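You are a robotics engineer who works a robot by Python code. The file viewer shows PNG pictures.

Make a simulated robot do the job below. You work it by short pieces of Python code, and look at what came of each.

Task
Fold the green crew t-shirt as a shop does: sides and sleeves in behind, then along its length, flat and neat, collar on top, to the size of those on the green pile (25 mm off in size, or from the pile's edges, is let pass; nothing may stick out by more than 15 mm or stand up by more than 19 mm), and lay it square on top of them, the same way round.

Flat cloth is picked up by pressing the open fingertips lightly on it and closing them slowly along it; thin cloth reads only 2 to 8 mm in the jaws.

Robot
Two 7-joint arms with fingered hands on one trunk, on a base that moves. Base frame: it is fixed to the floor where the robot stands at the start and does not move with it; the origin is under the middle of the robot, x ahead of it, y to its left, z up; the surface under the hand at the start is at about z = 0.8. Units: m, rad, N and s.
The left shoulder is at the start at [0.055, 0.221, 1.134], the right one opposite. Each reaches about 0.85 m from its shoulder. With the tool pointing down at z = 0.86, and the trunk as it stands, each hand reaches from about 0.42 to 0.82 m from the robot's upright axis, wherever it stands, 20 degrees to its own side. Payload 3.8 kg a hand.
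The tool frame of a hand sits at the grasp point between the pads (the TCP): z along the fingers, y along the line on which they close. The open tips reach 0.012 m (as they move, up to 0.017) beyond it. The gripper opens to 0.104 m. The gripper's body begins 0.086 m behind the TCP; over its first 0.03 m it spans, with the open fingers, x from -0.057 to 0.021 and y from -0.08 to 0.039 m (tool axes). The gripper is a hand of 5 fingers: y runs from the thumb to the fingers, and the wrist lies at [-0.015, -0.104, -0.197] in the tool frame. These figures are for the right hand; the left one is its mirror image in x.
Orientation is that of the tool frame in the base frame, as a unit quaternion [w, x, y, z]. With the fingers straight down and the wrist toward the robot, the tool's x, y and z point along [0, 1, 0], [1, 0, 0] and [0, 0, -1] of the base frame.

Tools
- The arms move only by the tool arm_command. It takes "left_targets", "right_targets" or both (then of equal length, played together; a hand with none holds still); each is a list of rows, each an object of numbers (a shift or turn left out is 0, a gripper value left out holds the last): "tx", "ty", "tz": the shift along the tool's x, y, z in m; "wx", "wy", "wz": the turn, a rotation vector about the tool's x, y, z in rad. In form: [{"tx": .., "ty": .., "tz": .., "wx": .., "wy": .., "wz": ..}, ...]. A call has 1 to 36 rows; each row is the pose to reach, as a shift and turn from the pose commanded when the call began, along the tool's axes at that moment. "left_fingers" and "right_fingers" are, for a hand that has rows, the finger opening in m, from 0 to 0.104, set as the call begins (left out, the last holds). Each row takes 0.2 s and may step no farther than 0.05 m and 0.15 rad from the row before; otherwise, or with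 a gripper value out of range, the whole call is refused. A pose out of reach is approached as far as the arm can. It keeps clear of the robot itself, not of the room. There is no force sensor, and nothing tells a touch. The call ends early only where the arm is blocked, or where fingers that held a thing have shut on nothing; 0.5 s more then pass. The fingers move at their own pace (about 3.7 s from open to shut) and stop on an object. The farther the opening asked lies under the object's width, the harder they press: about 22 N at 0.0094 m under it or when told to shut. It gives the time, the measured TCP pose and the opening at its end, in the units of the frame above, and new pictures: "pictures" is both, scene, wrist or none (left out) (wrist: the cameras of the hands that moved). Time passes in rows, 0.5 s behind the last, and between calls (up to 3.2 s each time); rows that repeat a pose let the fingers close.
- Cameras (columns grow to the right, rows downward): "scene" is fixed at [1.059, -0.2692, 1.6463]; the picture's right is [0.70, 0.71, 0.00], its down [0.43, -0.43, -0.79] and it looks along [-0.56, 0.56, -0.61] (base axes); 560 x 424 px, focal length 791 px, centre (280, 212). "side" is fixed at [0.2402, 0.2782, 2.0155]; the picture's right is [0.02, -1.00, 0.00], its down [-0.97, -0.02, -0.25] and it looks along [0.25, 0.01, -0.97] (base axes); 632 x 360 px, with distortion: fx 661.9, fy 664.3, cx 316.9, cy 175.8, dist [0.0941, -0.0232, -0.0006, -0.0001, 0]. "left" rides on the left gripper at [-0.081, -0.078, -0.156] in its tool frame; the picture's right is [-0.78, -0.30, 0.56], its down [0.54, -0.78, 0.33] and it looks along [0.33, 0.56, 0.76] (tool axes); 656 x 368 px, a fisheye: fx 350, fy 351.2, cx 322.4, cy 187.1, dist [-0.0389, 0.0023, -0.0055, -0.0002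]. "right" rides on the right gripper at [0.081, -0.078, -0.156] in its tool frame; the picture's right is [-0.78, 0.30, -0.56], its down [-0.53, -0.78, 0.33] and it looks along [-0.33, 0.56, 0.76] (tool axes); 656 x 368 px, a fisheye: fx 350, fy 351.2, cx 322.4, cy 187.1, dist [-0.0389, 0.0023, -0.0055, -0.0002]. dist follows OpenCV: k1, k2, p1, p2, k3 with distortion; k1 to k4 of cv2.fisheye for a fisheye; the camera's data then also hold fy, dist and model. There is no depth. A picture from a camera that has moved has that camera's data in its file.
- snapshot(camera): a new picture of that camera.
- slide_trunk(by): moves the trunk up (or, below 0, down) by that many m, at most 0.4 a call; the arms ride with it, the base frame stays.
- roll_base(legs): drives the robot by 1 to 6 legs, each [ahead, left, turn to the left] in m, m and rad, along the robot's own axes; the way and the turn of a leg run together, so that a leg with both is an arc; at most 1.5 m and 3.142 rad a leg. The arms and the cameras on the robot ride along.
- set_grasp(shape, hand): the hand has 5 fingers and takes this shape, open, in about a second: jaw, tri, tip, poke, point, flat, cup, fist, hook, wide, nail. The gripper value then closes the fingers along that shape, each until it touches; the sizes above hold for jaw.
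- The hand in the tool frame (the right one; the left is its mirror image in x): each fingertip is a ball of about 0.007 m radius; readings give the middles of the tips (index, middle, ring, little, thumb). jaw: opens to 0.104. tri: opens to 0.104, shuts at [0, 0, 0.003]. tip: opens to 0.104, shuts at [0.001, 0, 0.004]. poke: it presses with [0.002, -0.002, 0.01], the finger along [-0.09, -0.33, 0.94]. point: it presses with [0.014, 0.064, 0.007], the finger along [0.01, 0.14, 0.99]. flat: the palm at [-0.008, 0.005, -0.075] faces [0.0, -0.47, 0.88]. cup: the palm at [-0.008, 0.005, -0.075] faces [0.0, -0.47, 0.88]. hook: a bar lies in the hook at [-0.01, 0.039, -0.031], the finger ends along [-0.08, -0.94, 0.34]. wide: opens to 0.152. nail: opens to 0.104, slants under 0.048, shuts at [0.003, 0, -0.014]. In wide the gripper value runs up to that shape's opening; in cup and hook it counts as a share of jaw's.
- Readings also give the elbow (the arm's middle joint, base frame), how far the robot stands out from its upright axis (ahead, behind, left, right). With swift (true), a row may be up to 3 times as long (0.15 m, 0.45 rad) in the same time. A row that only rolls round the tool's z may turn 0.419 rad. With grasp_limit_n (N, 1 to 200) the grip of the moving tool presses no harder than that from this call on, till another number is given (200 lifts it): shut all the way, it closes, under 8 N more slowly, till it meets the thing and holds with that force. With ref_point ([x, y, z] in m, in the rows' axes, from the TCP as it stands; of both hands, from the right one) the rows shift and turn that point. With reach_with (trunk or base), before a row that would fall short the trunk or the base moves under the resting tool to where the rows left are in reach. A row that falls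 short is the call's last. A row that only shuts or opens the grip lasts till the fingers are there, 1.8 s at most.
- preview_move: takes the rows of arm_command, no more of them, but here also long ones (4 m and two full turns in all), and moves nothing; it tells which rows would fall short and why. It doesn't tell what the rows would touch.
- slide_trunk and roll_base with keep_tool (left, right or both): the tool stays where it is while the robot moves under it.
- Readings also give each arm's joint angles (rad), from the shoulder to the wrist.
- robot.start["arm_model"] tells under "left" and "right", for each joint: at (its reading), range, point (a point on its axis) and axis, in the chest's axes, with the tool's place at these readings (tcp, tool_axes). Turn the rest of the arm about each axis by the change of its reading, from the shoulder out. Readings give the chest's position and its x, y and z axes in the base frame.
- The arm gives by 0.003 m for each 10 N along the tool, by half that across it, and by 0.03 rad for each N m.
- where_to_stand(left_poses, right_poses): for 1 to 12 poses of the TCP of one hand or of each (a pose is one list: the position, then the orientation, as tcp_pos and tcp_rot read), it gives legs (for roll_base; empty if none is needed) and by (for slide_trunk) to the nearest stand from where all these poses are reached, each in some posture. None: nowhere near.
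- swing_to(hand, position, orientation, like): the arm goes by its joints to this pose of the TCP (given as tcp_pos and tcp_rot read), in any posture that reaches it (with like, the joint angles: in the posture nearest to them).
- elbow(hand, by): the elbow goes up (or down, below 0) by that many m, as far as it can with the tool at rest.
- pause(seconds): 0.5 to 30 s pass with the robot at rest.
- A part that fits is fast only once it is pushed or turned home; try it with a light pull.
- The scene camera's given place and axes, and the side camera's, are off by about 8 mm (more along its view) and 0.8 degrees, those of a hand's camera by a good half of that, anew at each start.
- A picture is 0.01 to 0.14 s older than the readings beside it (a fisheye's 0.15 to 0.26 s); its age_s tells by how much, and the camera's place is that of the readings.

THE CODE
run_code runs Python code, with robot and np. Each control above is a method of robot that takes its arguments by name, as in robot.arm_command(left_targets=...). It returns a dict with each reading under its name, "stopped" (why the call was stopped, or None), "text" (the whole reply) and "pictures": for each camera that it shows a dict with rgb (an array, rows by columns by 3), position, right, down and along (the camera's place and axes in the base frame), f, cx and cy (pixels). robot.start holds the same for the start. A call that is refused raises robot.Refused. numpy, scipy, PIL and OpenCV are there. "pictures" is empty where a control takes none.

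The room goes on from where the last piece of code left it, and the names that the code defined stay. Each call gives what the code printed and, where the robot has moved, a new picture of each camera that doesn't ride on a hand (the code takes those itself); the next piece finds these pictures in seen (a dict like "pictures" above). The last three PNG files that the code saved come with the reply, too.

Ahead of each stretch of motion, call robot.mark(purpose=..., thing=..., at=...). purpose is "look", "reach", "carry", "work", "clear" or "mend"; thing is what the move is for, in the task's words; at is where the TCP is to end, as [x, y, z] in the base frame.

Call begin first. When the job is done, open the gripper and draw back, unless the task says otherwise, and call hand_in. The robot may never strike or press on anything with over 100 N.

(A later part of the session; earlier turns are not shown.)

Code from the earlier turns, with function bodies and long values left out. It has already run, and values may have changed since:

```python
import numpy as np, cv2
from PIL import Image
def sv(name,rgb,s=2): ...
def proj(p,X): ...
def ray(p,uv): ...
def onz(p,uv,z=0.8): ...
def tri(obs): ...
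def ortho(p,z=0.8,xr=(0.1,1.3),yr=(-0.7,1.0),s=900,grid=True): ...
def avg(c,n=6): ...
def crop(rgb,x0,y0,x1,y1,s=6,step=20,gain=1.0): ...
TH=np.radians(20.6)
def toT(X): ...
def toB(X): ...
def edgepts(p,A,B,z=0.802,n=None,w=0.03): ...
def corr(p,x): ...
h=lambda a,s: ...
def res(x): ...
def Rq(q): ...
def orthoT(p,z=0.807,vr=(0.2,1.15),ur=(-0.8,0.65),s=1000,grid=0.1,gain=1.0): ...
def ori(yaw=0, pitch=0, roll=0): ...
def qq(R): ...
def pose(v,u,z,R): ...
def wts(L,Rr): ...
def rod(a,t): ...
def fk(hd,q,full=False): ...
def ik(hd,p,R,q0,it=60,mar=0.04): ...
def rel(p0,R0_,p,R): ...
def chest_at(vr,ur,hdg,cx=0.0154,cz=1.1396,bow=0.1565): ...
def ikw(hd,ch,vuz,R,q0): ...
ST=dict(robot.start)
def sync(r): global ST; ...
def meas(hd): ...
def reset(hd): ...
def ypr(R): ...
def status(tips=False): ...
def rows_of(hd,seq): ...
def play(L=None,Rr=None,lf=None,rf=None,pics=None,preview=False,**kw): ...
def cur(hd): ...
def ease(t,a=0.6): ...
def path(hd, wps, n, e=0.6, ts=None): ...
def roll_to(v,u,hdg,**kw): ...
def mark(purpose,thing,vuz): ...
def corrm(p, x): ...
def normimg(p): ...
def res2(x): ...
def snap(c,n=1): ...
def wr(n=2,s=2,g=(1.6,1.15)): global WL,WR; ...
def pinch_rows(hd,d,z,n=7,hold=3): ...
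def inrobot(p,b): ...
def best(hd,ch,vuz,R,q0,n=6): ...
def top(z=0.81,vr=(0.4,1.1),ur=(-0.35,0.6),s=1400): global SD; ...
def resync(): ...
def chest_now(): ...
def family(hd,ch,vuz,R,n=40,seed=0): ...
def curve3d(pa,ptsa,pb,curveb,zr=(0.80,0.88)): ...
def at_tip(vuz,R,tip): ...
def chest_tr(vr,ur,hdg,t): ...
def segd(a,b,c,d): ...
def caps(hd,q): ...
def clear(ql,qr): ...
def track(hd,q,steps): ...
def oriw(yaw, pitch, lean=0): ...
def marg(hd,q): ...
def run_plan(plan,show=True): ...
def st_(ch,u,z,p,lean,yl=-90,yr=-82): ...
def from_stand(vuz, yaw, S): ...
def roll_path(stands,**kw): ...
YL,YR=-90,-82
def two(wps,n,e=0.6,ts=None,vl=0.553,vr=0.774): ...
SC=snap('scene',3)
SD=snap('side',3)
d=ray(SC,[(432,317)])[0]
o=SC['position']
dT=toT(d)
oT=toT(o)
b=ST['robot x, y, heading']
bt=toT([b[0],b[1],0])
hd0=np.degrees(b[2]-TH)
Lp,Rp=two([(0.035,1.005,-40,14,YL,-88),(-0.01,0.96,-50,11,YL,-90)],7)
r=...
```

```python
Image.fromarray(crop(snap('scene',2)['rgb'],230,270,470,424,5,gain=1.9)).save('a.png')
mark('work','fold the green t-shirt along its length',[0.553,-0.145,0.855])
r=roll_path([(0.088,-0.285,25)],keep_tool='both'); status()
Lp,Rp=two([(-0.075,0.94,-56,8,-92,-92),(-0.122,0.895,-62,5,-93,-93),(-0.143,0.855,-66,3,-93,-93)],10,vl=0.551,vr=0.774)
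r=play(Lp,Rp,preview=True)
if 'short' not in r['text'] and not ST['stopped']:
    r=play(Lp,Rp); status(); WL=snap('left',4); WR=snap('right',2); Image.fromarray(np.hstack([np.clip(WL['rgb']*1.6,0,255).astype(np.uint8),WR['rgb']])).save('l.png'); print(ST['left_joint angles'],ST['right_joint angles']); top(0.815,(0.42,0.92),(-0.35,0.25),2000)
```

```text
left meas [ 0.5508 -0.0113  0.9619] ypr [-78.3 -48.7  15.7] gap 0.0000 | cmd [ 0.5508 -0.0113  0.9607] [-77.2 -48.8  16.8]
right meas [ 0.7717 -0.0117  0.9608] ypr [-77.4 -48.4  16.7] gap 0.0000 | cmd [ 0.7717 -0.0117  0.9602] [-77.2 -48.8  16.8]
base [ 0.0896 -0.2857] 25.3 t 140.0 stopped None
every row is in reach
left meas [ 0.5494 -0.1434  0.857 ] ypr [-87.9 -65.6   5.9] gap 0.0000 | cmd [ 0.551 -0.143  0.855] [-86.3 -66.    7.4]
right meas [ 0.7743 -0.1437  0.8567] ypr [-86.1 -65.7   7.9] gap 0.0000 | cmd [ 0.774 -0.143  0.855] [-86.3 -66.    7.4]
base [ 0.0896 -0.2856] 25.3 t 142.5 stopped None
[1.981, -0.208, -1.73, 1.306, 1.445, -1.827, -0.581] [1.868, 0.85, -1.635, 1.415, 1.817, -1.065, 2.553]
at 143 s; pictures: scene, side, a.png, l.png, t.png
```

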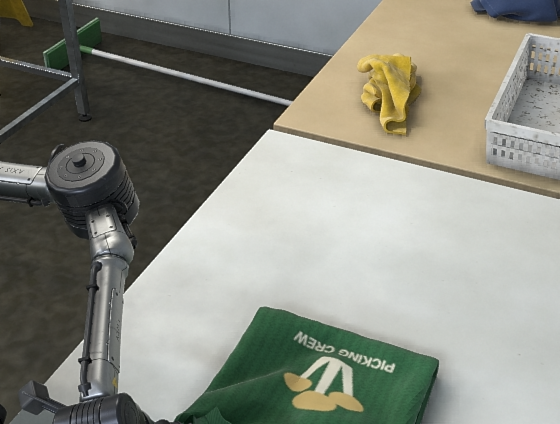

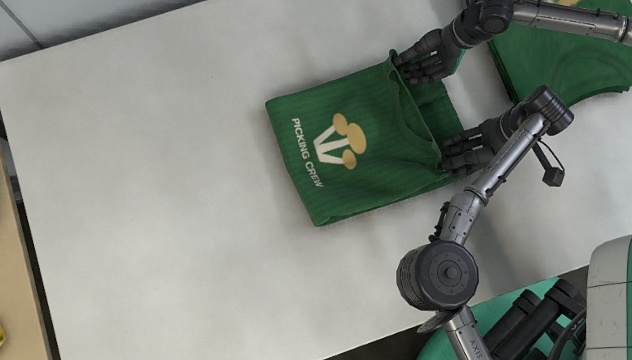

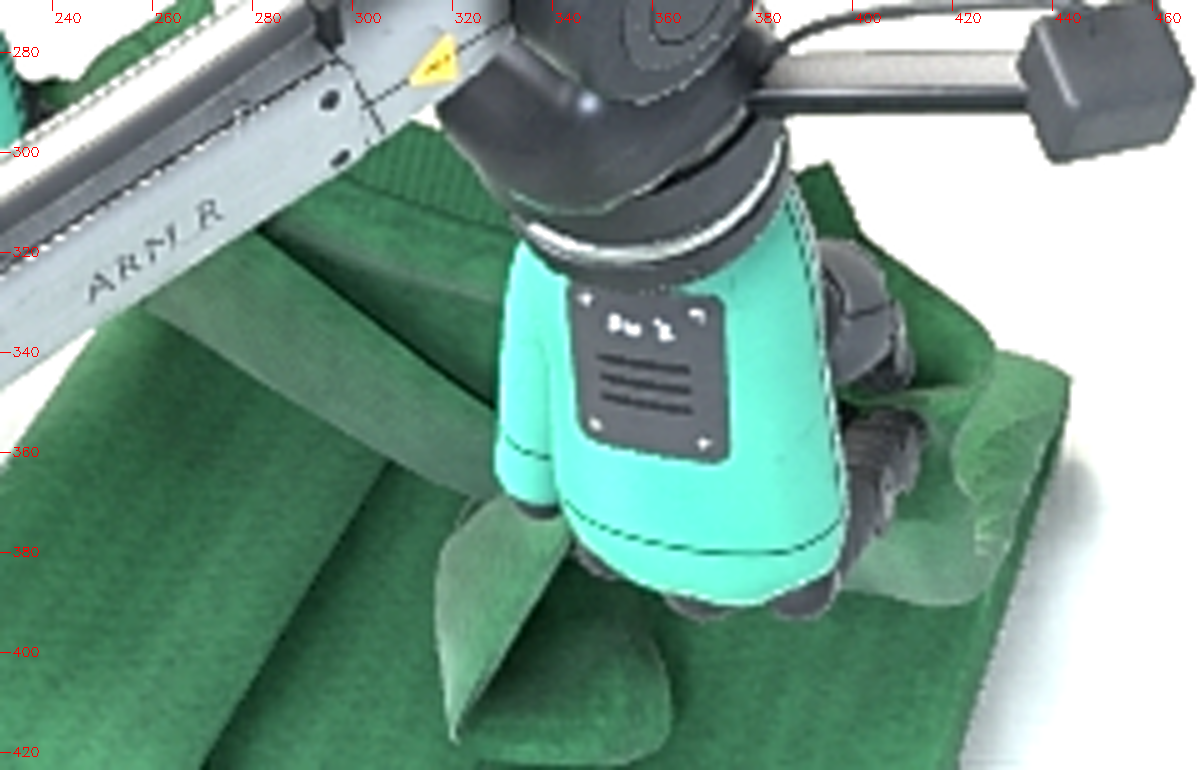

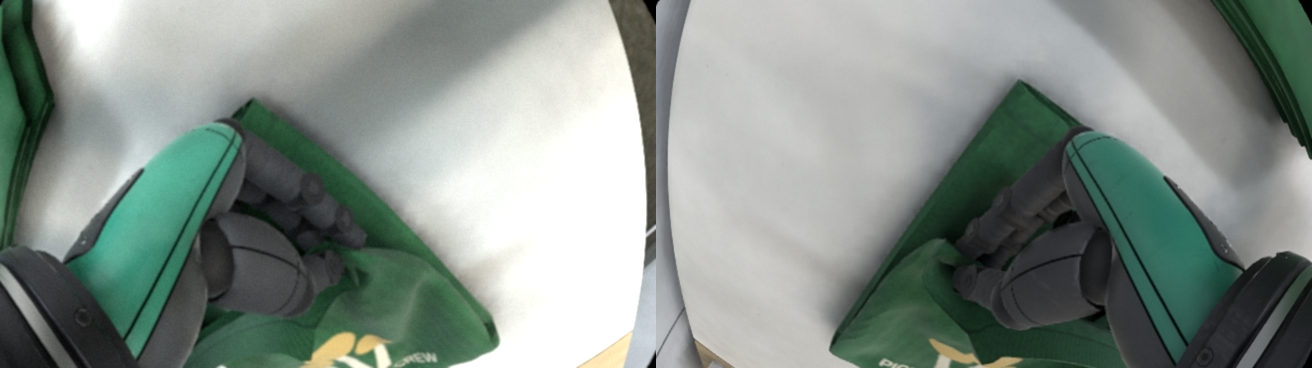

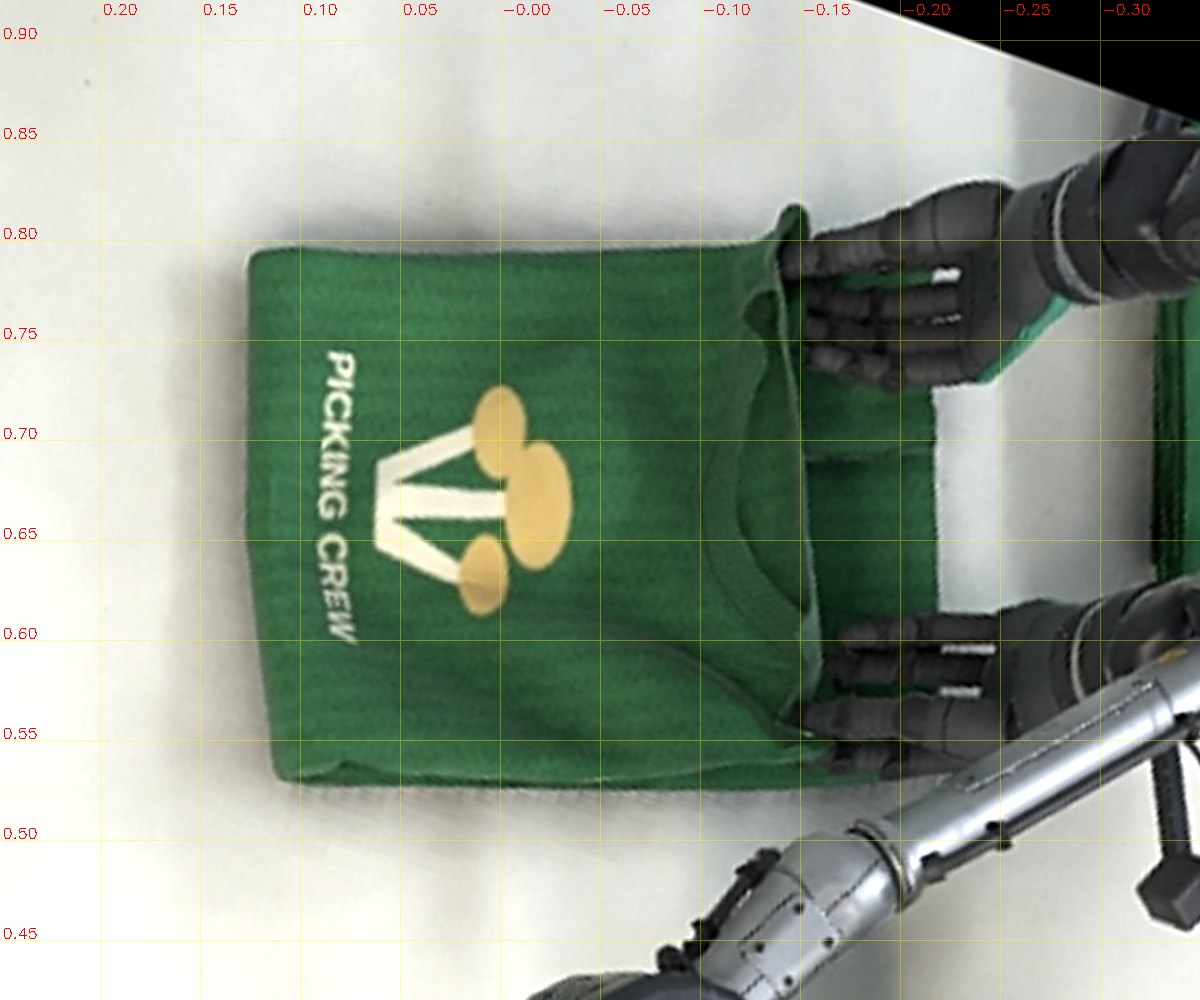

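```python
resync()
def one(hd,v,wps,n,e=0.4,ts=None): return path(hd,[([v,u,z],oriw(y,p,ln)) for u,z,p,ln,y in wps],n,e,ts)
Lp=one('left',0.549,[(-0.139,0.854,-73,3,-93)],3); Rp=one('right',0.773,[(-0.145,0.854,-73,3,-93)],3)
r=play(Lp,Rp,preview=True)
if 'short' not in r['text']:
    r=play(Lp,Rp)
mark('clear','shoulders of the green t-shirt',[0.549,-0.22,0.93])
Lp=one('left',0.549,[(-0.14,0.864,-72,3,-93),(-0.175,0.872,-58,3,-92),(-0.215,0.895,-38,2,-90),(-0.225,0.93,-18,0,-80)],17,0.3,[0.25,0.5,0.78,1])
Rp=one('right',0.773,[(-0.146,0.864,-72,3,-93),(-0.18,0.872,-58,3,-92),(-0.22,0.895,-38,2,-90),(-0.23,0.93,-18,0,-80)],17,0.3,[0.25,0.5,0.78,1])
r=play(Lp,Rp,preview=True)
if 'short' not in r['text']:
    r=play(Lp,Rp,lf=0.03,rf=0.03); status(); wr(); top(0.815,(0.42,0.92),(-0.35,0.25),2000)
```

```text
every row is in reach
every row is in reach
left meas [ 0.5498 -0.2248  0.9306] ypr [-80.6 -17.8  -0.7] gap 0.0307 | cmd [ 0.549 -0.225  0.93 ] [-80. -18.   0.]
right meas [ 0.7725 -0.2293  0.9306] ypr [-80.2 -17.7  -0.1] gap 0.0304 | cmd [ 0.773 -0.23   0.93 ] [-80. -18.   0.]
base [ 0.0896 -0.2856] 25.3 t 148.8 stopped None
at 149 s; pictures: scene, side, l.png, r.png, t.png
```

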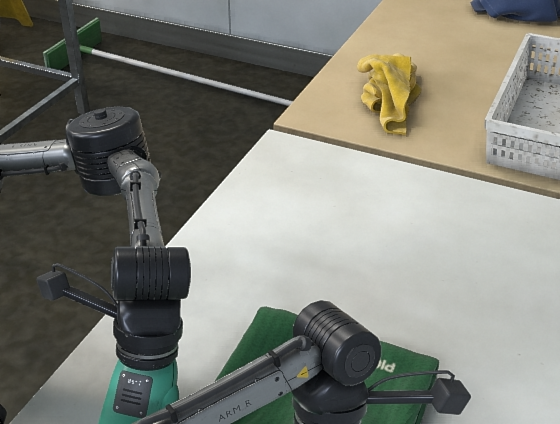

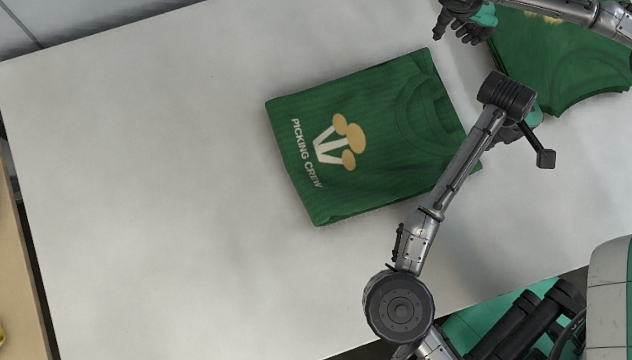

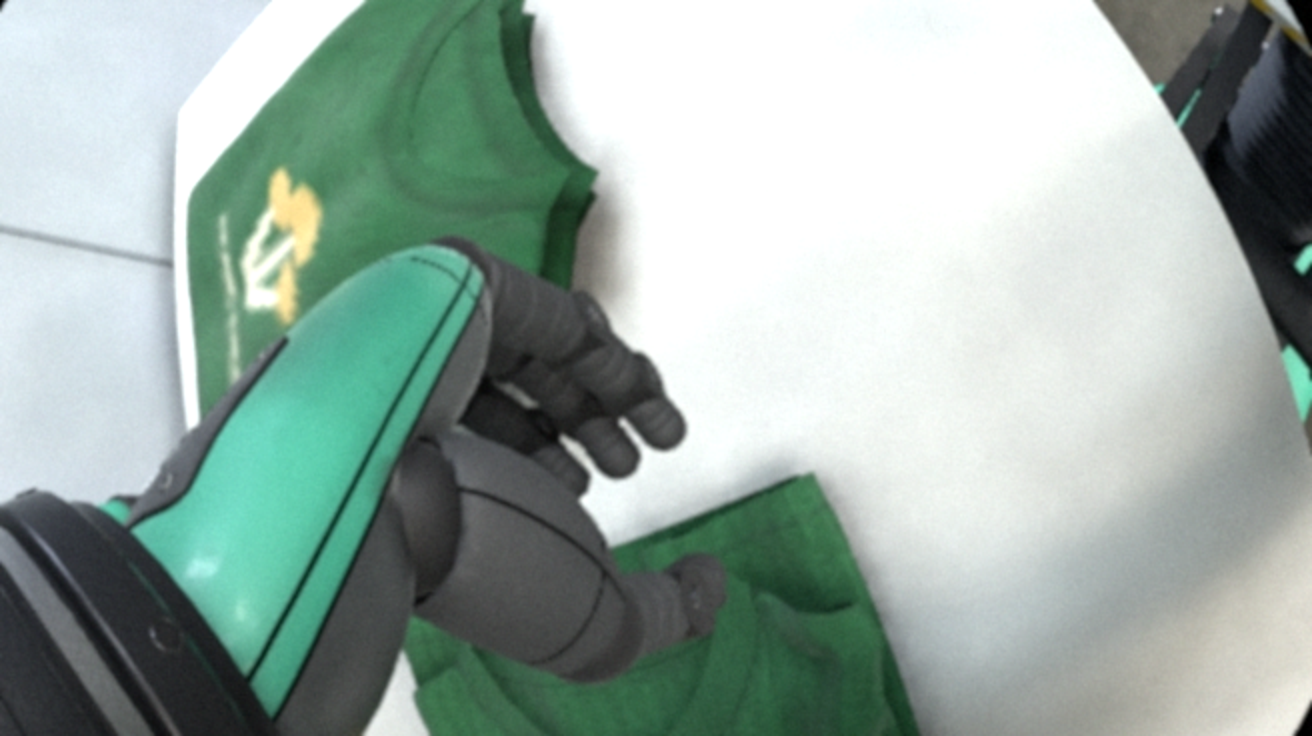

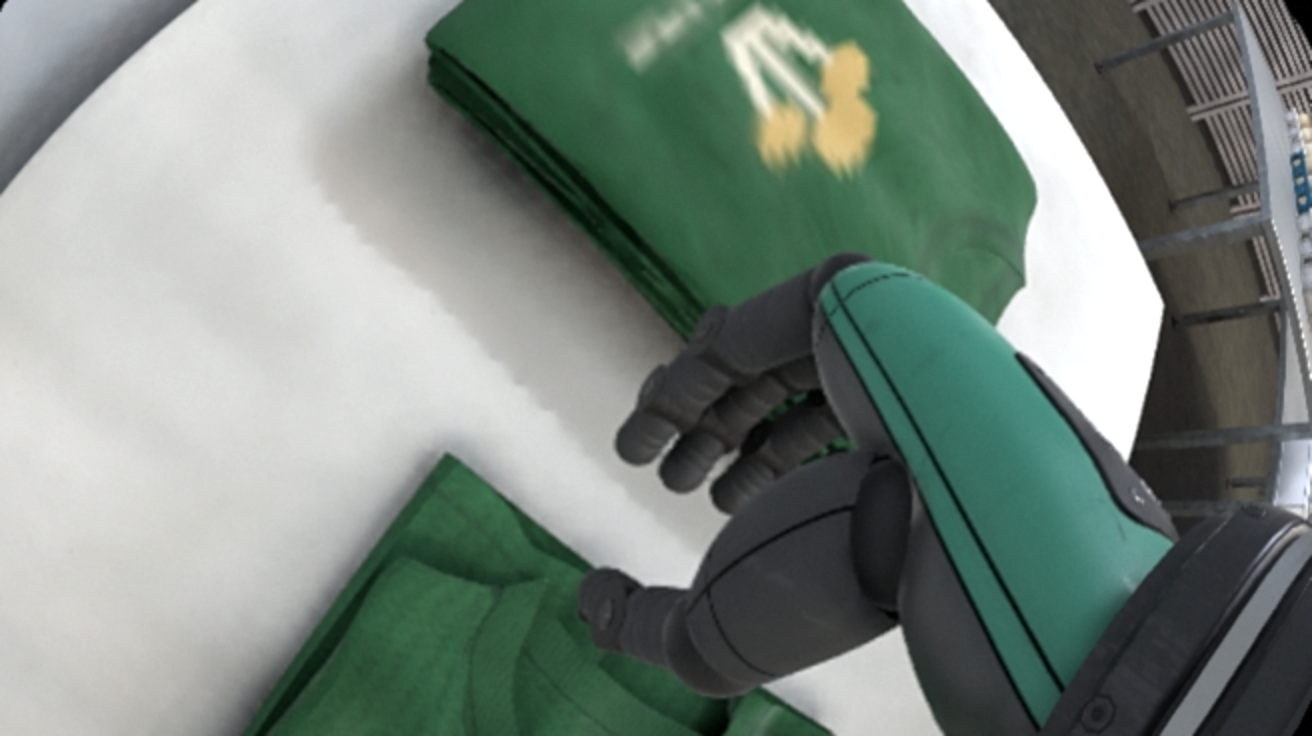

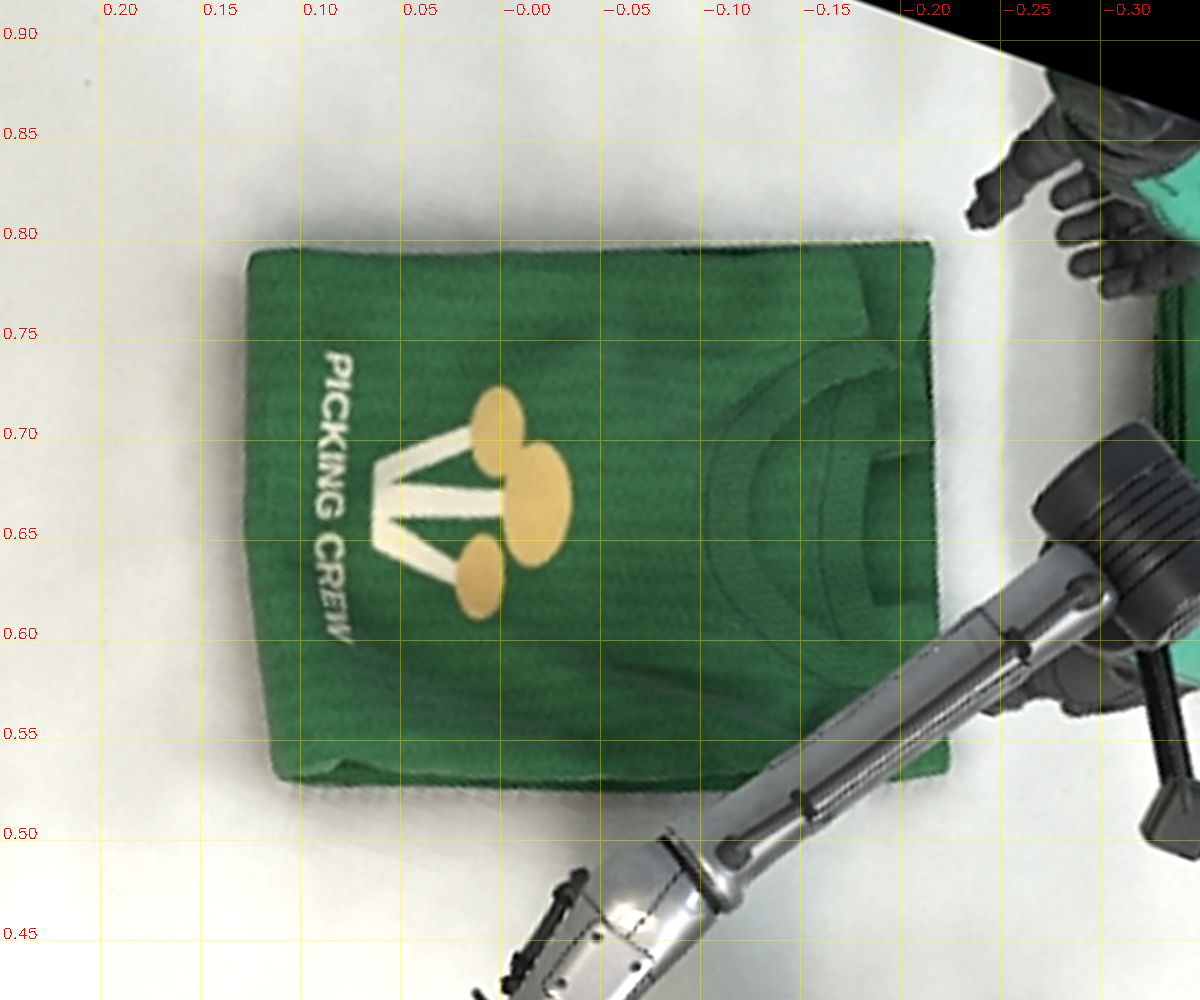

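```python
SD=snap('side',4); SC=snap('scene',3); WL=snap('left',8); WR=snap('right',4)
Image.fromarray(crop(SD['rgb'],370,35,500,195,7,gain=2.0,step=10)).save('a.png')
Image.fromarray(crop(WR['rgb'],110,215,430,368,4,gain=1.9,step=20)).save('b.png')
Image.fromarray(crop(WL['rgb'],190,220,480,368,4,gain=2.6,step=20)).save('c.png')
```

```text
at 149 s; pictures: a.png, b.png, c.png
```

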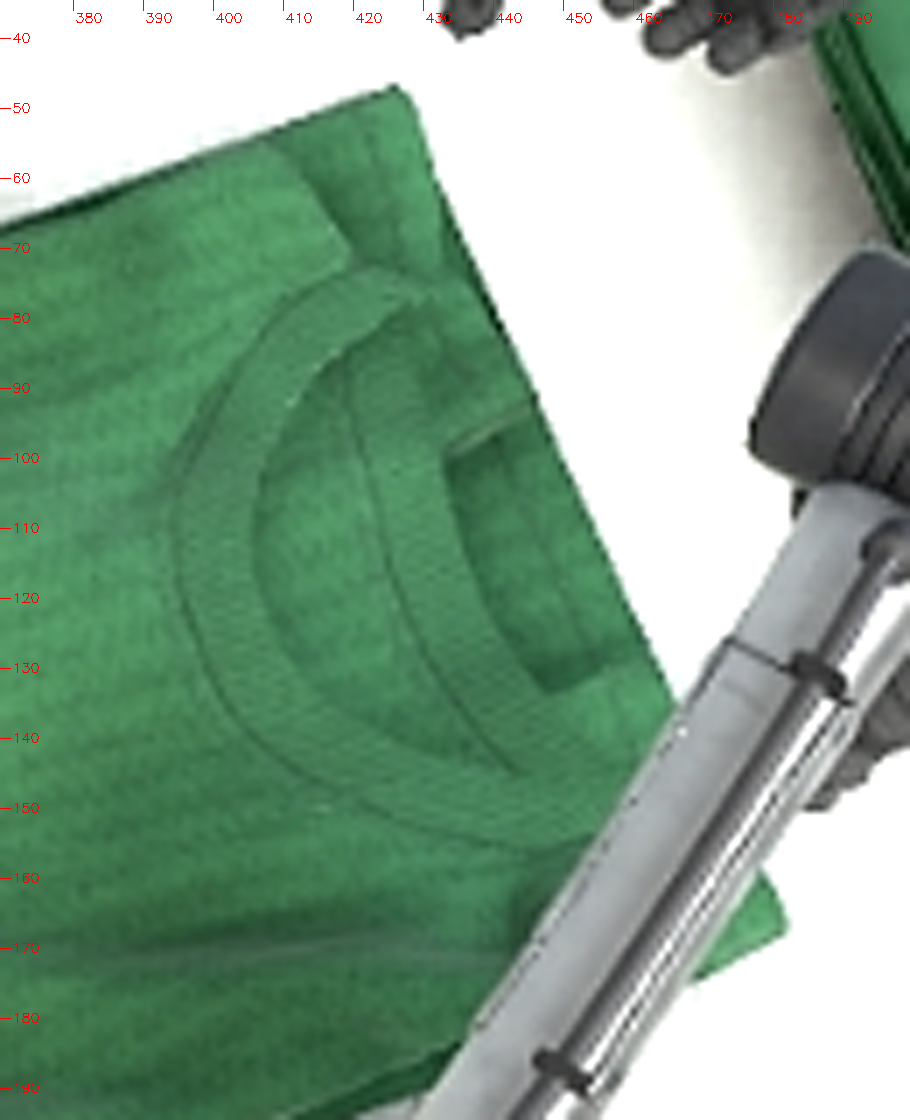

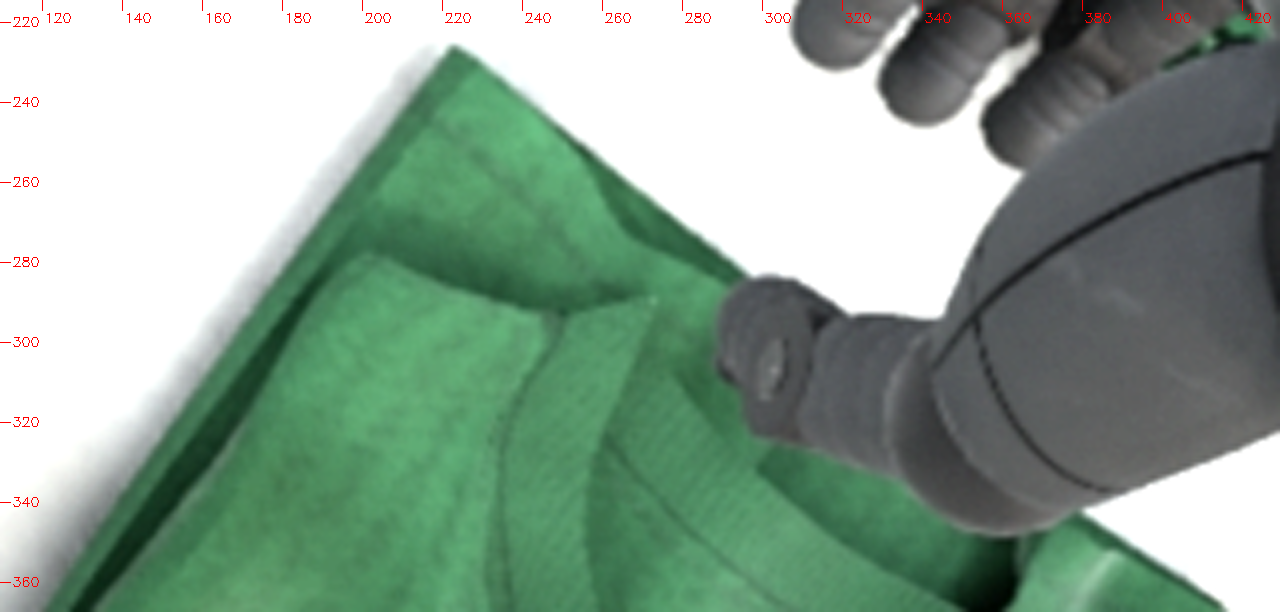

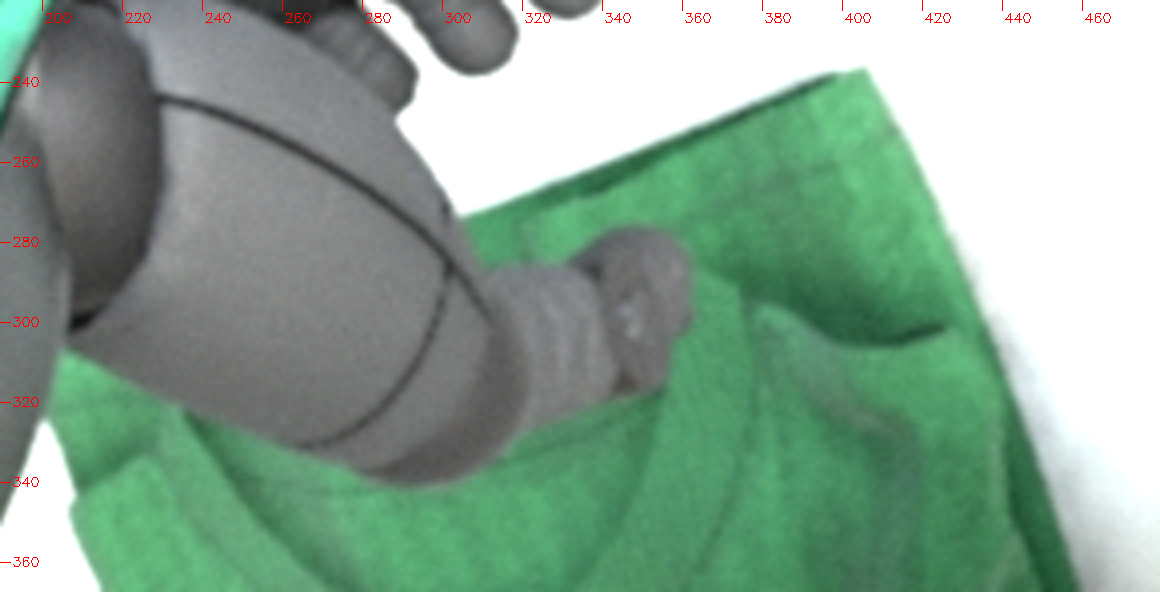

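```python
for nm,o in (('far shoulder corner',[(SD,(408,55)),(WR,(202,278))]),('far collar base',[(SD,(420,72)),(WR,(249,293))]),('far collar tip',[(SD,(431,77)),(WR,(273,289))]),('far hem corner',[(SD,(427,47)),(WR,(223,226))]),('near hem corner',[(SD,(482,167)),(WL,(406,237))]),('far corner L/R',[(WL,(207,346)),(WR,(202,278))]),('far tip L/R',[(WL,(233,321)),(WR,(273,289))])):
    X,e=tri(o); print(nm,toT(X).round(4),np.round(e,1).tolist())
for z in(0.82,0.83,0.84): print(z,toT(onz(WL,[(428,302),(405,306),(380,296),(362,287),(440,325)],z))[:,:2].round(3).tolist())
a=orthoT(WL,0.825,(0.5,0.83),(-0.25,-0.08),3000,0.02,2.4); b=orthoT(WR,0.825,(0.5,0.83),(-0.25,-0.08),3000,0.02,1.8); c=orthoT(SD,0.825,(0.5,0.83),(-0.25,-0.08),3000,0.02,2.0)
Image.fromarray(np.hstack([a,b,c])).save('a.png')
```

```text
far shoulder corner [ 0.7934 -0.1738  0.817 ] [[0.2, 0.1], [-0.6, 0.2]]
far collar base [ 0.7532 -0.1867  0.812 ] [[1.3, 0.0], [-2.7, 1.4]]
far collar tip [ 0.7371 -0.2032  0.8106] [[1.0, -0.0], [-2.0, 1.2]]
far hem corner [ 0.8039 -0.2204  0.7997] [[-0.0, 0.0], [0.0, 0.0]]
near hem corner [ 0.5319 -0.2193  0.8261] [[0.1, 0.7], [-1.6, 0.4]]
far corner L/R [ 0.7936 -0.1713  0.8214] [[-0.9, -2.5], [-2.1, 3.3]]
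far tip L/R [ 0.7394 -0.198   0.8203] [[-2.3, -5.5], [-4.1, 6.4]]
0.82 [[0.532, -0.162], [0.552, -0.164], [0.57, -0.179], [0.583, -0.191], [0.528, -0.139]]
0.83 [[0.53, -0.163], [0.549, -0.166], [0.566, -0.18], [0.579, -0.192], [0.526, -0.142]]
0.84 [[0.527, -0.165], [0.546, -0.168], [0.563, -0.182], [0.575, -0.193], [0.524, -0.144]]
at 149 s; pictures: a.png
```

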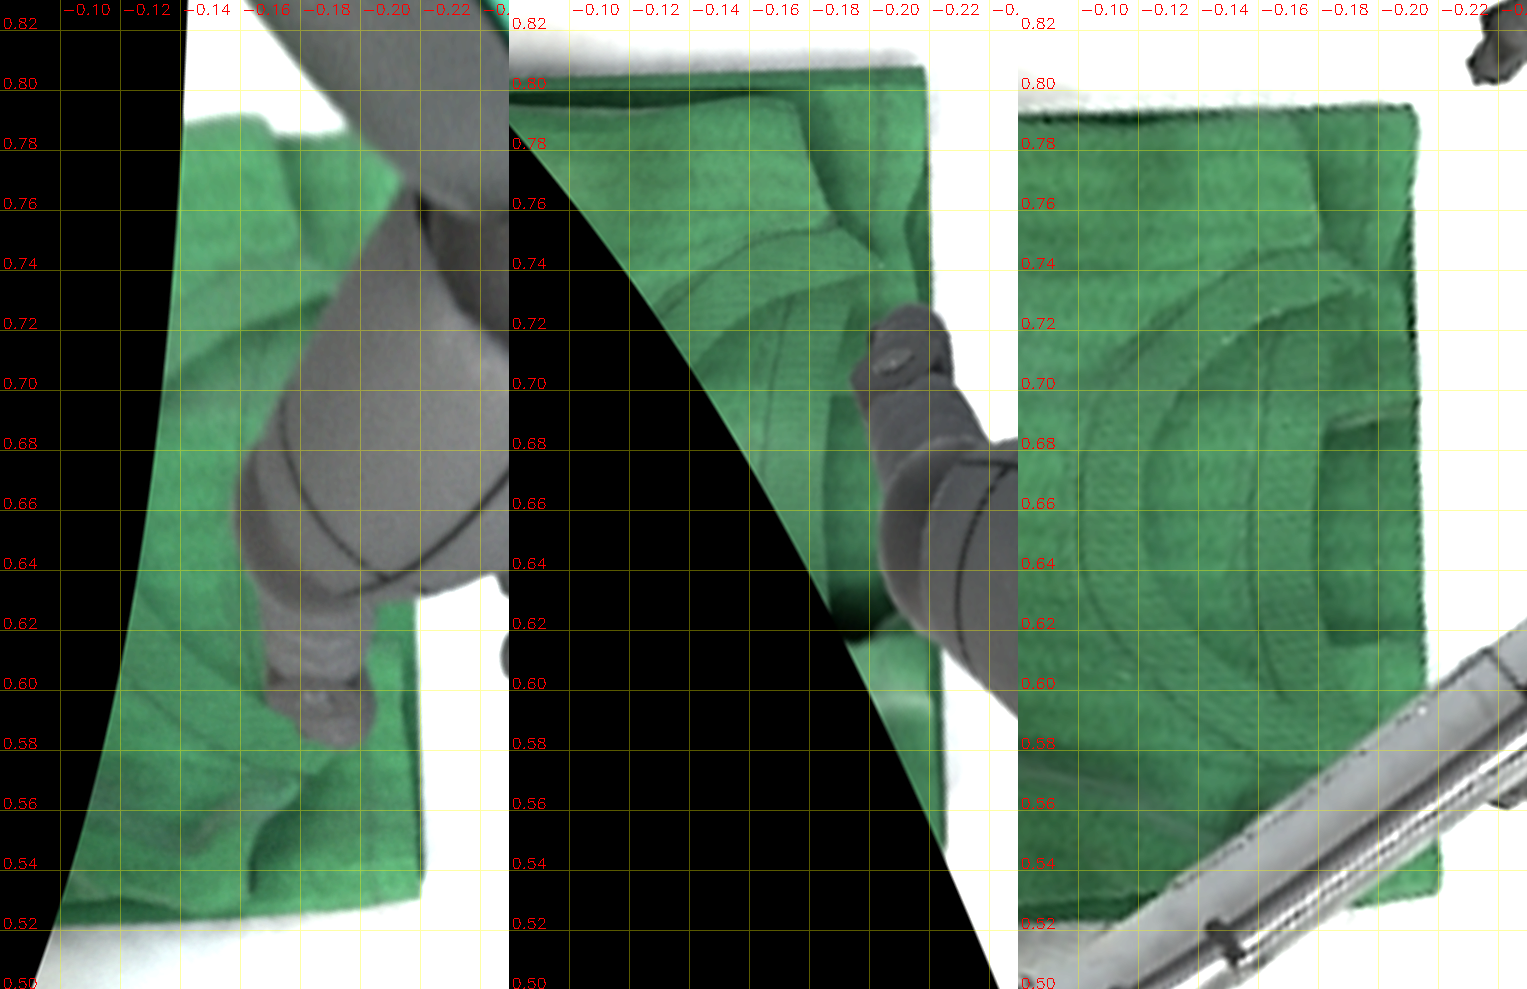

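```python
resync()
ft=np.array([0,0.0225,0.004])
OL,OR=ori(-103,-52),ori(-77,-52)
mark('reach','shoulder edges of the green t-shirt',[0.548,-0.135,0.833])
wl=[at_tip([0.546,-0.205,0.85],OL,ft),at_tip([0.546,-0.19,0.8135],OL,ft),at_tip([0.548,-0.152,0.812],OL,ft)]
wr_=[at_tip([0.779,-0.212,0.85],OR,ft),at_tip([0.779,-0.198,0.8135],OR,ft),at_tip([0.777,-0.161,0.812],OR,ft)]
Lp=path('left',wl,15,0.3,[0.4,0.65,1]); Rp=path('right',wr_,15,0.3,[0.4,0.65,1])
print(wl[-1][0],wr_[-1][0])
r=play(Lp,Rp,preview=True)
def wr2(name='l.png',n=3):
    global WL,WR
    WL=snap('left',n+3); WR=snap('right',n)
    Image.fromarray(cv2.resize(np.hstack([np.clip(WL['rgb']*2.0,0,255).astype(np.uint8)[100:,180:520],np.clip(WR['rgb']*1.6,0,255).astype(np.uint8)[100:,136:476]]),None,fx=2.2,fy=2.2,interpolation=cv2.INTER_CUBIC)).save(name)
if 'short' not in r['text']:
    r=play(Lp,Rp); status(); wr2(); top(0.815,(0.42,0.92),(-0.35,0.25),2000)
```

```text
[ 0.5504 -0.1416  0.8322] [ 0.7746 -0.1506  0.8322]
every row is in reach
left meas [ 0.5485 -0.1422  0.8338] ypr [-103.7  -51.5   -0.8] gap 0.0298 | cmd [ 0.5504 -0.1416  0.8322] [-103.  -52.    0.]
right meas [ 0.775  -0.1526  0.8337] ypr [-77.1 -51.5  -0.1] gap 0.0307 | cmd [ 0.7746 -0.1506  0.8322] [-77. -52.   0.]
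base [ 0.0896 -0.2856] 25.3 t 152.2 stopped None
at 152 s; pictures: scene, side, l.png, t.png
```

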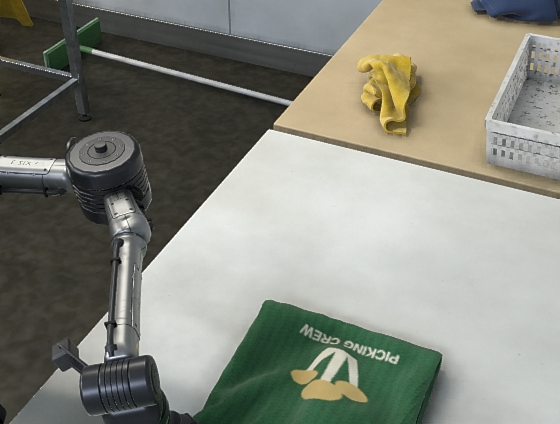

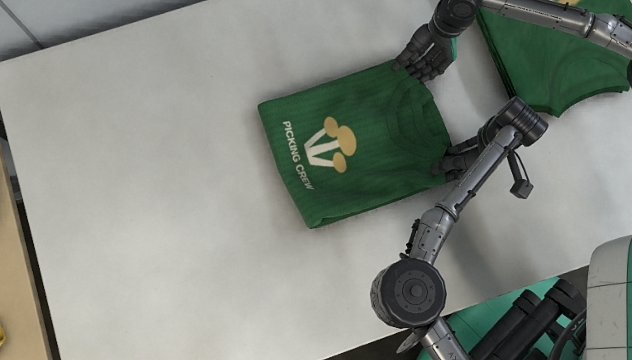

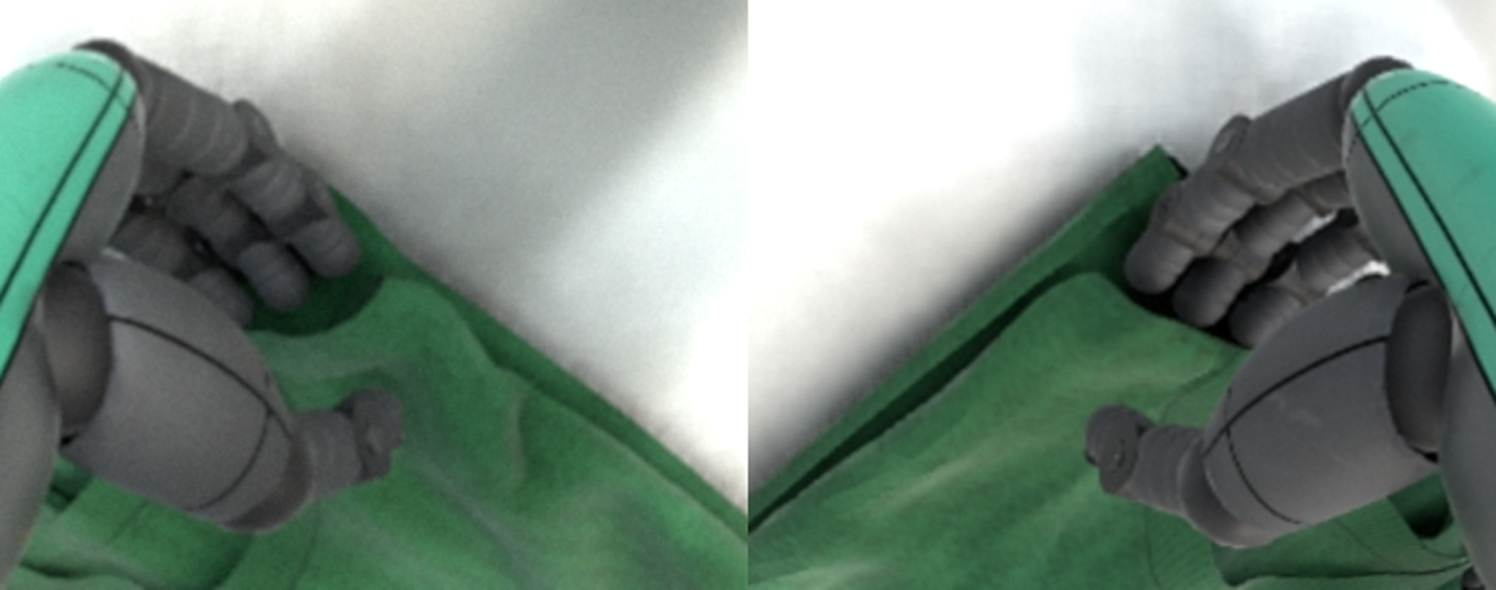

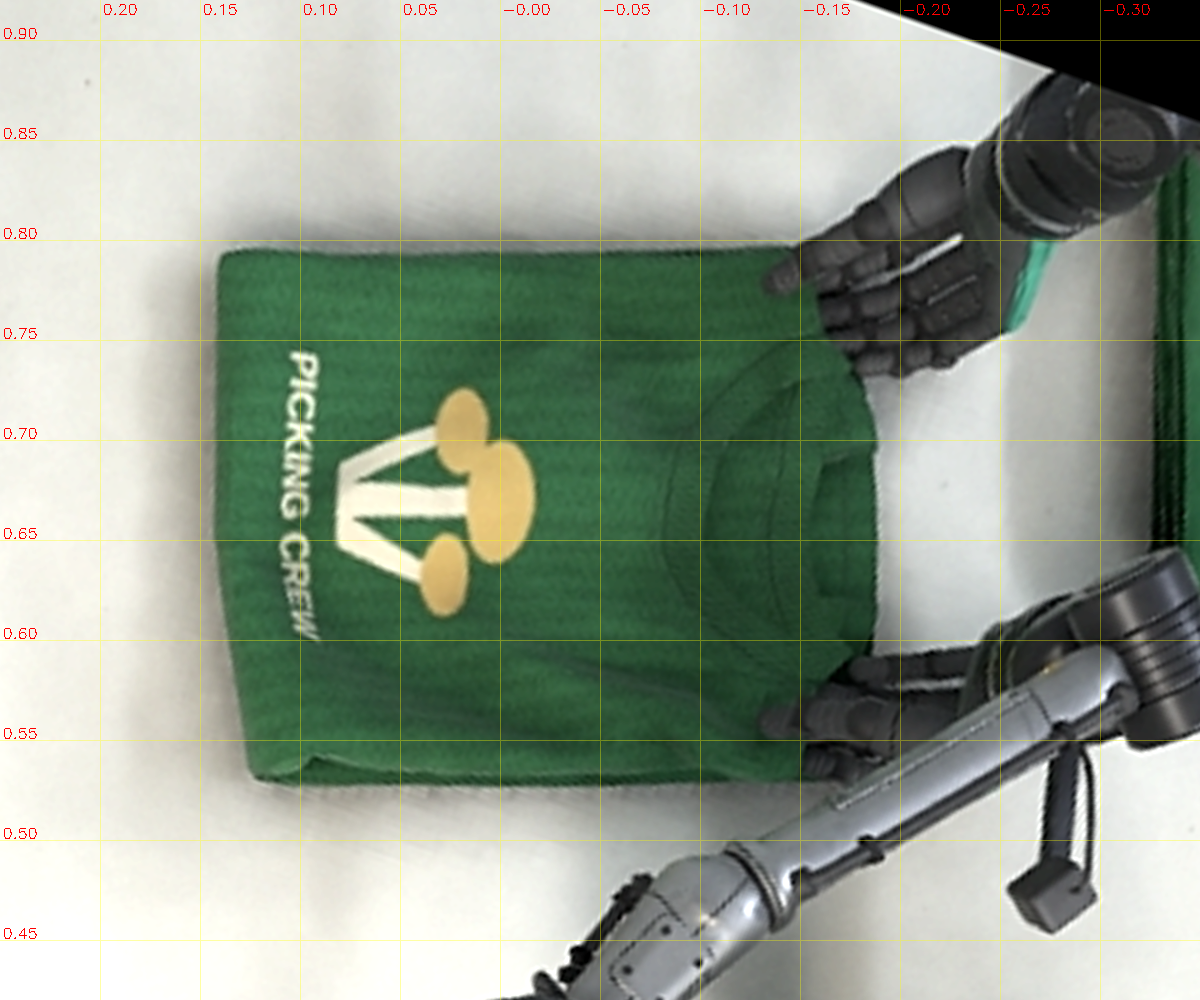

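```python
SC=snap('scene',3); SD=snap('side',4)
Image.fromarray(crop(SD['rgb'],370,40,480,195,7,gain=2.2,step=10)).save('a.png')
Image.fromarray(crop(SC['rgb'],180,285,460,424,5,gain=1.7,step=10)).save('b.png')
def plane_hits(p,uv,axis,vals):
    d=toT(ray(p,[uv])[0]); o=toT(p['position']); return [np.round(o+d*(x-o[axis])/d[axis],3).tolist() for x in vals]
print('far corner',plane_hits(WR,(289,224),2,(0.815,0.825,0.835,0.845)))
print('far collar base',plane_hits(WR,(359.6,257.7),2,(0.815,0.825,0.835,0.845)))
print('near corner',plane_hits(WL,(355,226),2,(0.815,0.825,0.835,0.845)))
print('near edge mid',plane_hits(WL,(318,251),2,(0.815,0.825,0.835,0.845)))
for hd in('left','right'):
    p,R=meas(hd); print(toT(R.apply(np.array(ST[hd+'_fingertips']))+p).round(3).tolist())
```

```text
far corner [[0.793, -0.146, 0.815], [0.797, -0.149, 0.825], [0.802, -0.153, 0.835], [0.806, -0.156, 0.845]]
far collar base [[0.745, -0.162, 0.815], [0.752, -0.165, 0.825], [0.76, -0.167, 0.835], [0.767, -0.17, 0.845]]
near corner [[0.536, -0.135, 0.815], [0.531, -0.138, 0.825], [0.526, -0.142, 0.835], [0.522, -0.146, 0.845]]
near edge mid [[0.564, -0.14, 0.815], [0.558, -0.143, 0.825], [0.552, -0.147, 0.835], [0.545, -0.15, 0.845]]
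[[0.54, -0.152, 0.815], [0.557, -0.155, 0.814], [0.571, -0.161, 0.815], [0.584, -0.177, 0.823], [0.553, -0.125, 0.85]]
[[0.783, -0.161, 0.815], [0.767, -0.166, 0.816], [0.751, -0.171, 0.817], [0.738, -0.187, 0.822], [0.771, -0.136, 0.85]]
at 152 s; pictures: a.png, b.png
```

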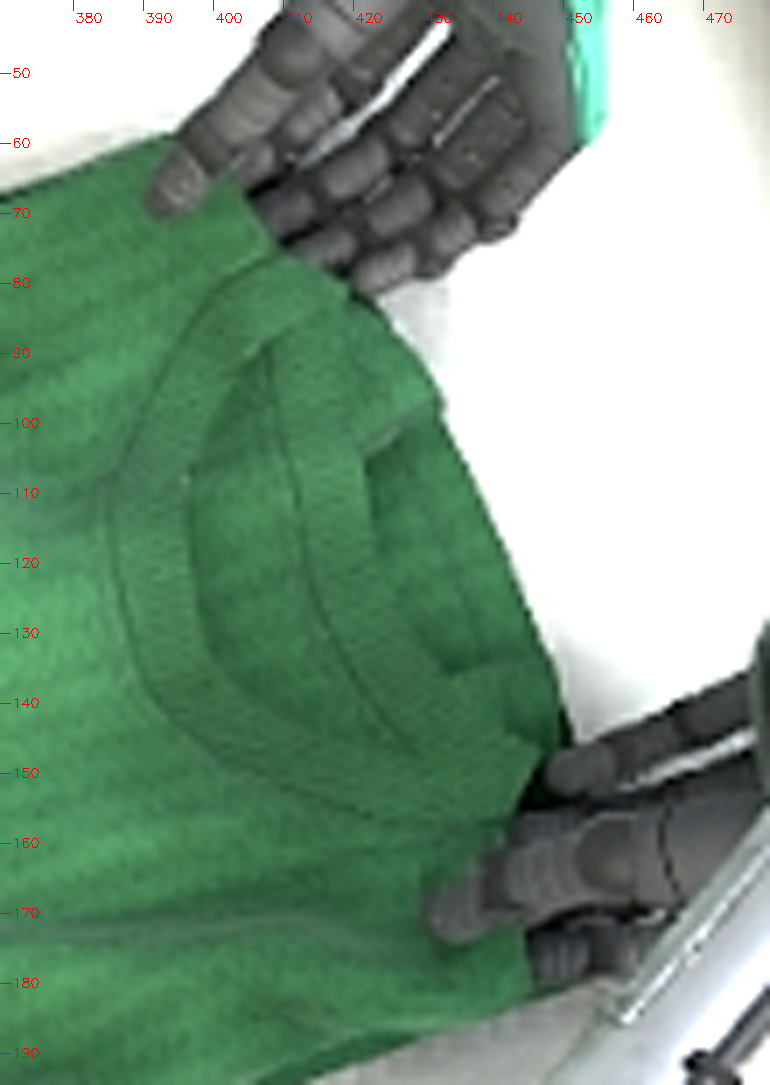

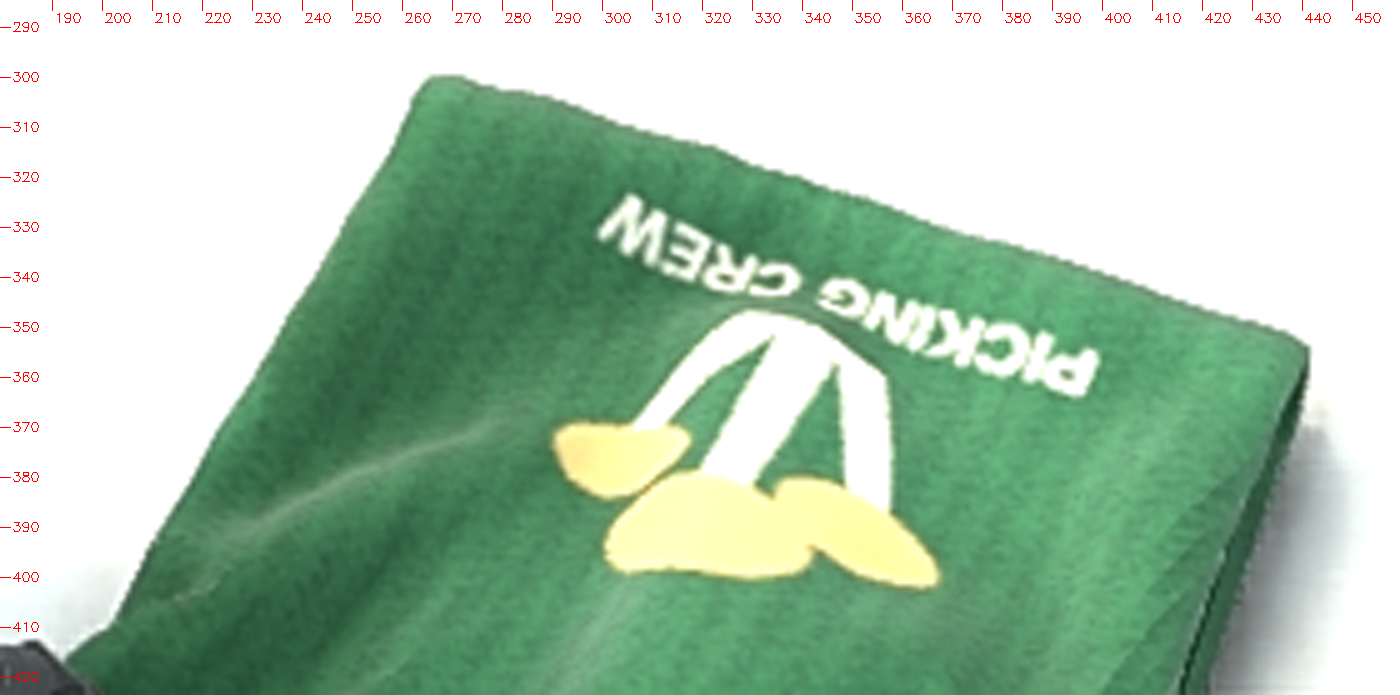

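```python
X,e=tri([(SD,(409.5,76)),(WR,(359.6,257.7))]); print('far collar base',toT(X).round(4),e)
print('near edge'); curve3d(SD,[(445.5,180),(444.5,175)],WL,[(355,226),(350,236),(338,245),(322,251),(300,251)])
print('far edge'); curve3d(SD,[(404,67),(407,72)],WR,[(289,224),(305,236),(325,246),(345,253),(360,258)])
def heightmap(pa,pb,vr,ur,zs=np.arange(0.80,0.87,0.001),s=1000,win=21):
    best=None
    for z in zs:
        A=orthoT(pa,z,vr,ur,s,0).astype(np.float32); B=orthoT(pb,z,vr,ur,s,0).astype(np.float32)
        A=A[...,0]+A[...,1]; B=B[...,0]+B[...,1]
        f=lambda I: cv2.GaussianBlur(I,(0,0),win/4)
        A=A-f(A); B=B-f(B); c=f(A*B)/np.sqrt(f(A*A)*f(B*B)+1e-3)
        if best is None: best=c.copy(); Z=np.full(c.shape,z)
        m=c>best; best[m]=c[m]; Z[m]=z
    return Z,best
vr,ur=(0.52,0.81),(-0.08,0.16)
Z,cf=heightmap(SC,SD,vr,ur)
np.set_printoptions(linewidth=220)
print('u   ',np.round(ur[1]-np.arange(10,240,12)/1000,3))
for i in range(10,290,12): print('%.3f'%(vr[1]-i/1000),' '.join(('%3d'%round((Z[i,j]-0.8)*1000) if cf[i,j]>0.8 else '  .') for j in range(10,240,12)))
```

```text
far collar base [ 0.7495 -0.1617  0.8195] [array([1.1, 0.1]), array([-3.6,  0.7])]
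near edge
   (445.5, 180) [ 0.53  -0.142  0.841] 0.1
   (444.5, 175) [ 0.539 -0.144  0.841] 0.3
far edge
   (404, 67) [ 0.77  -0.155  0.823] 0.3
   (407, 72) [ 0.76  -0.158  0.819] 0.4
u    [ 0.15   0.138  0.126  0.114  0.102  0.09   0.078  0.066  0.054  0.042  0.03   0.018  0.006 -0.006 -0.018 -0.03  -0.042 -0.054 -0.066 -0.078]
0.800  26  29  29  26   .   .   .   .   .   .   .   .   .   .   .   .   .   .   .   .
0.788  26  27  28  26  24   .  18   .   .   .   .   .   .   .   .   .   .   .   .   .
0.776  27  27  28   .   .   .   .   .   .   .   .   .   .   .   .   .   .   .   .   .
0.764  26  26   .   .   .   .   .   .   .   .   .   .   .   .   .   .   .   .   .   .
0.752  26  26   .   .  33   .   .   .   .   .   .   .   .   .   .   .   .   .   .   .
0.740   .  26   .  35  33  31  31   .   .   .   .   .   .   .   .   .   .   .   .   .
0.728  27  27   .  35   .  31  30   .   .  24  26  29   .   .   .   .   .   .   .   .
0.716  26  27   .   .   .   .   .   .  26  27  26  30   .   .   .   .   .   .   .   .
0.704  26  26   .   .   .   .  26  31  31  30  29  33  34   .   .   .   .   .   .   .
0.692  25  25   .  28   .  25  27  31  34  34  34  36   .  41  42   6   .   .   .   .
0.680  24  24   .  27  26   .   .  36  37  36  37  38  40  41  42  43   .   .   .   .
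0.668  25  25   .  26  26   .   .  36  37  37  38  39  39  41  41   .   .   .   .   .
0.656  25  25   .  26  26   .  34  36  36  37  37   .   .   .   .   .   .   .   .   .
0.644  25  25   .  23   .   .   .   .   .   .   .   .   .   .   .   .   .   .   .   .
0.632  27  27   .   .   .   .  30   .   .   .   .   .  22  22   .   .   .   .   .  45
0.620   .   .   .   .   .   .   .  27   .  20  20  18  18  18   .   .   .   .   .   .
0.608  31  31   .   .   .   .   .   .  20  20  21  20   .   .   .  20   .   .   .   .
0.596   .  32  32   .   .   .   .   .   .   .   .   .   .   .   .   .   .   .   .   .
0.584   .  33  33   .   .   .   .   .   .   .   .   .   .   .   .   .   .   .   .   .
0.572   .   .   .   .   .   .   .   .   .   .   .   .   .   .   .   .   .   .   .   .
0.560   .  37  37   .   .   .   .   .   .   .   .   .   .   .   .   .   .   .   .   .
0.548   .  37  37   .   .   .   .   .   .   .   .   .   .   .   .   .   .   .   .   .
0.536   .  38  38   .   .   .   .   .   .   .   .   .   .   .   .   .   .   .   .   .
0.524  63   .  38   .  28  27  27  26  24  24  23  21  20  20  18  17  17  15  13   .
at 152 s; pictures: none, as the robot has not moved
```

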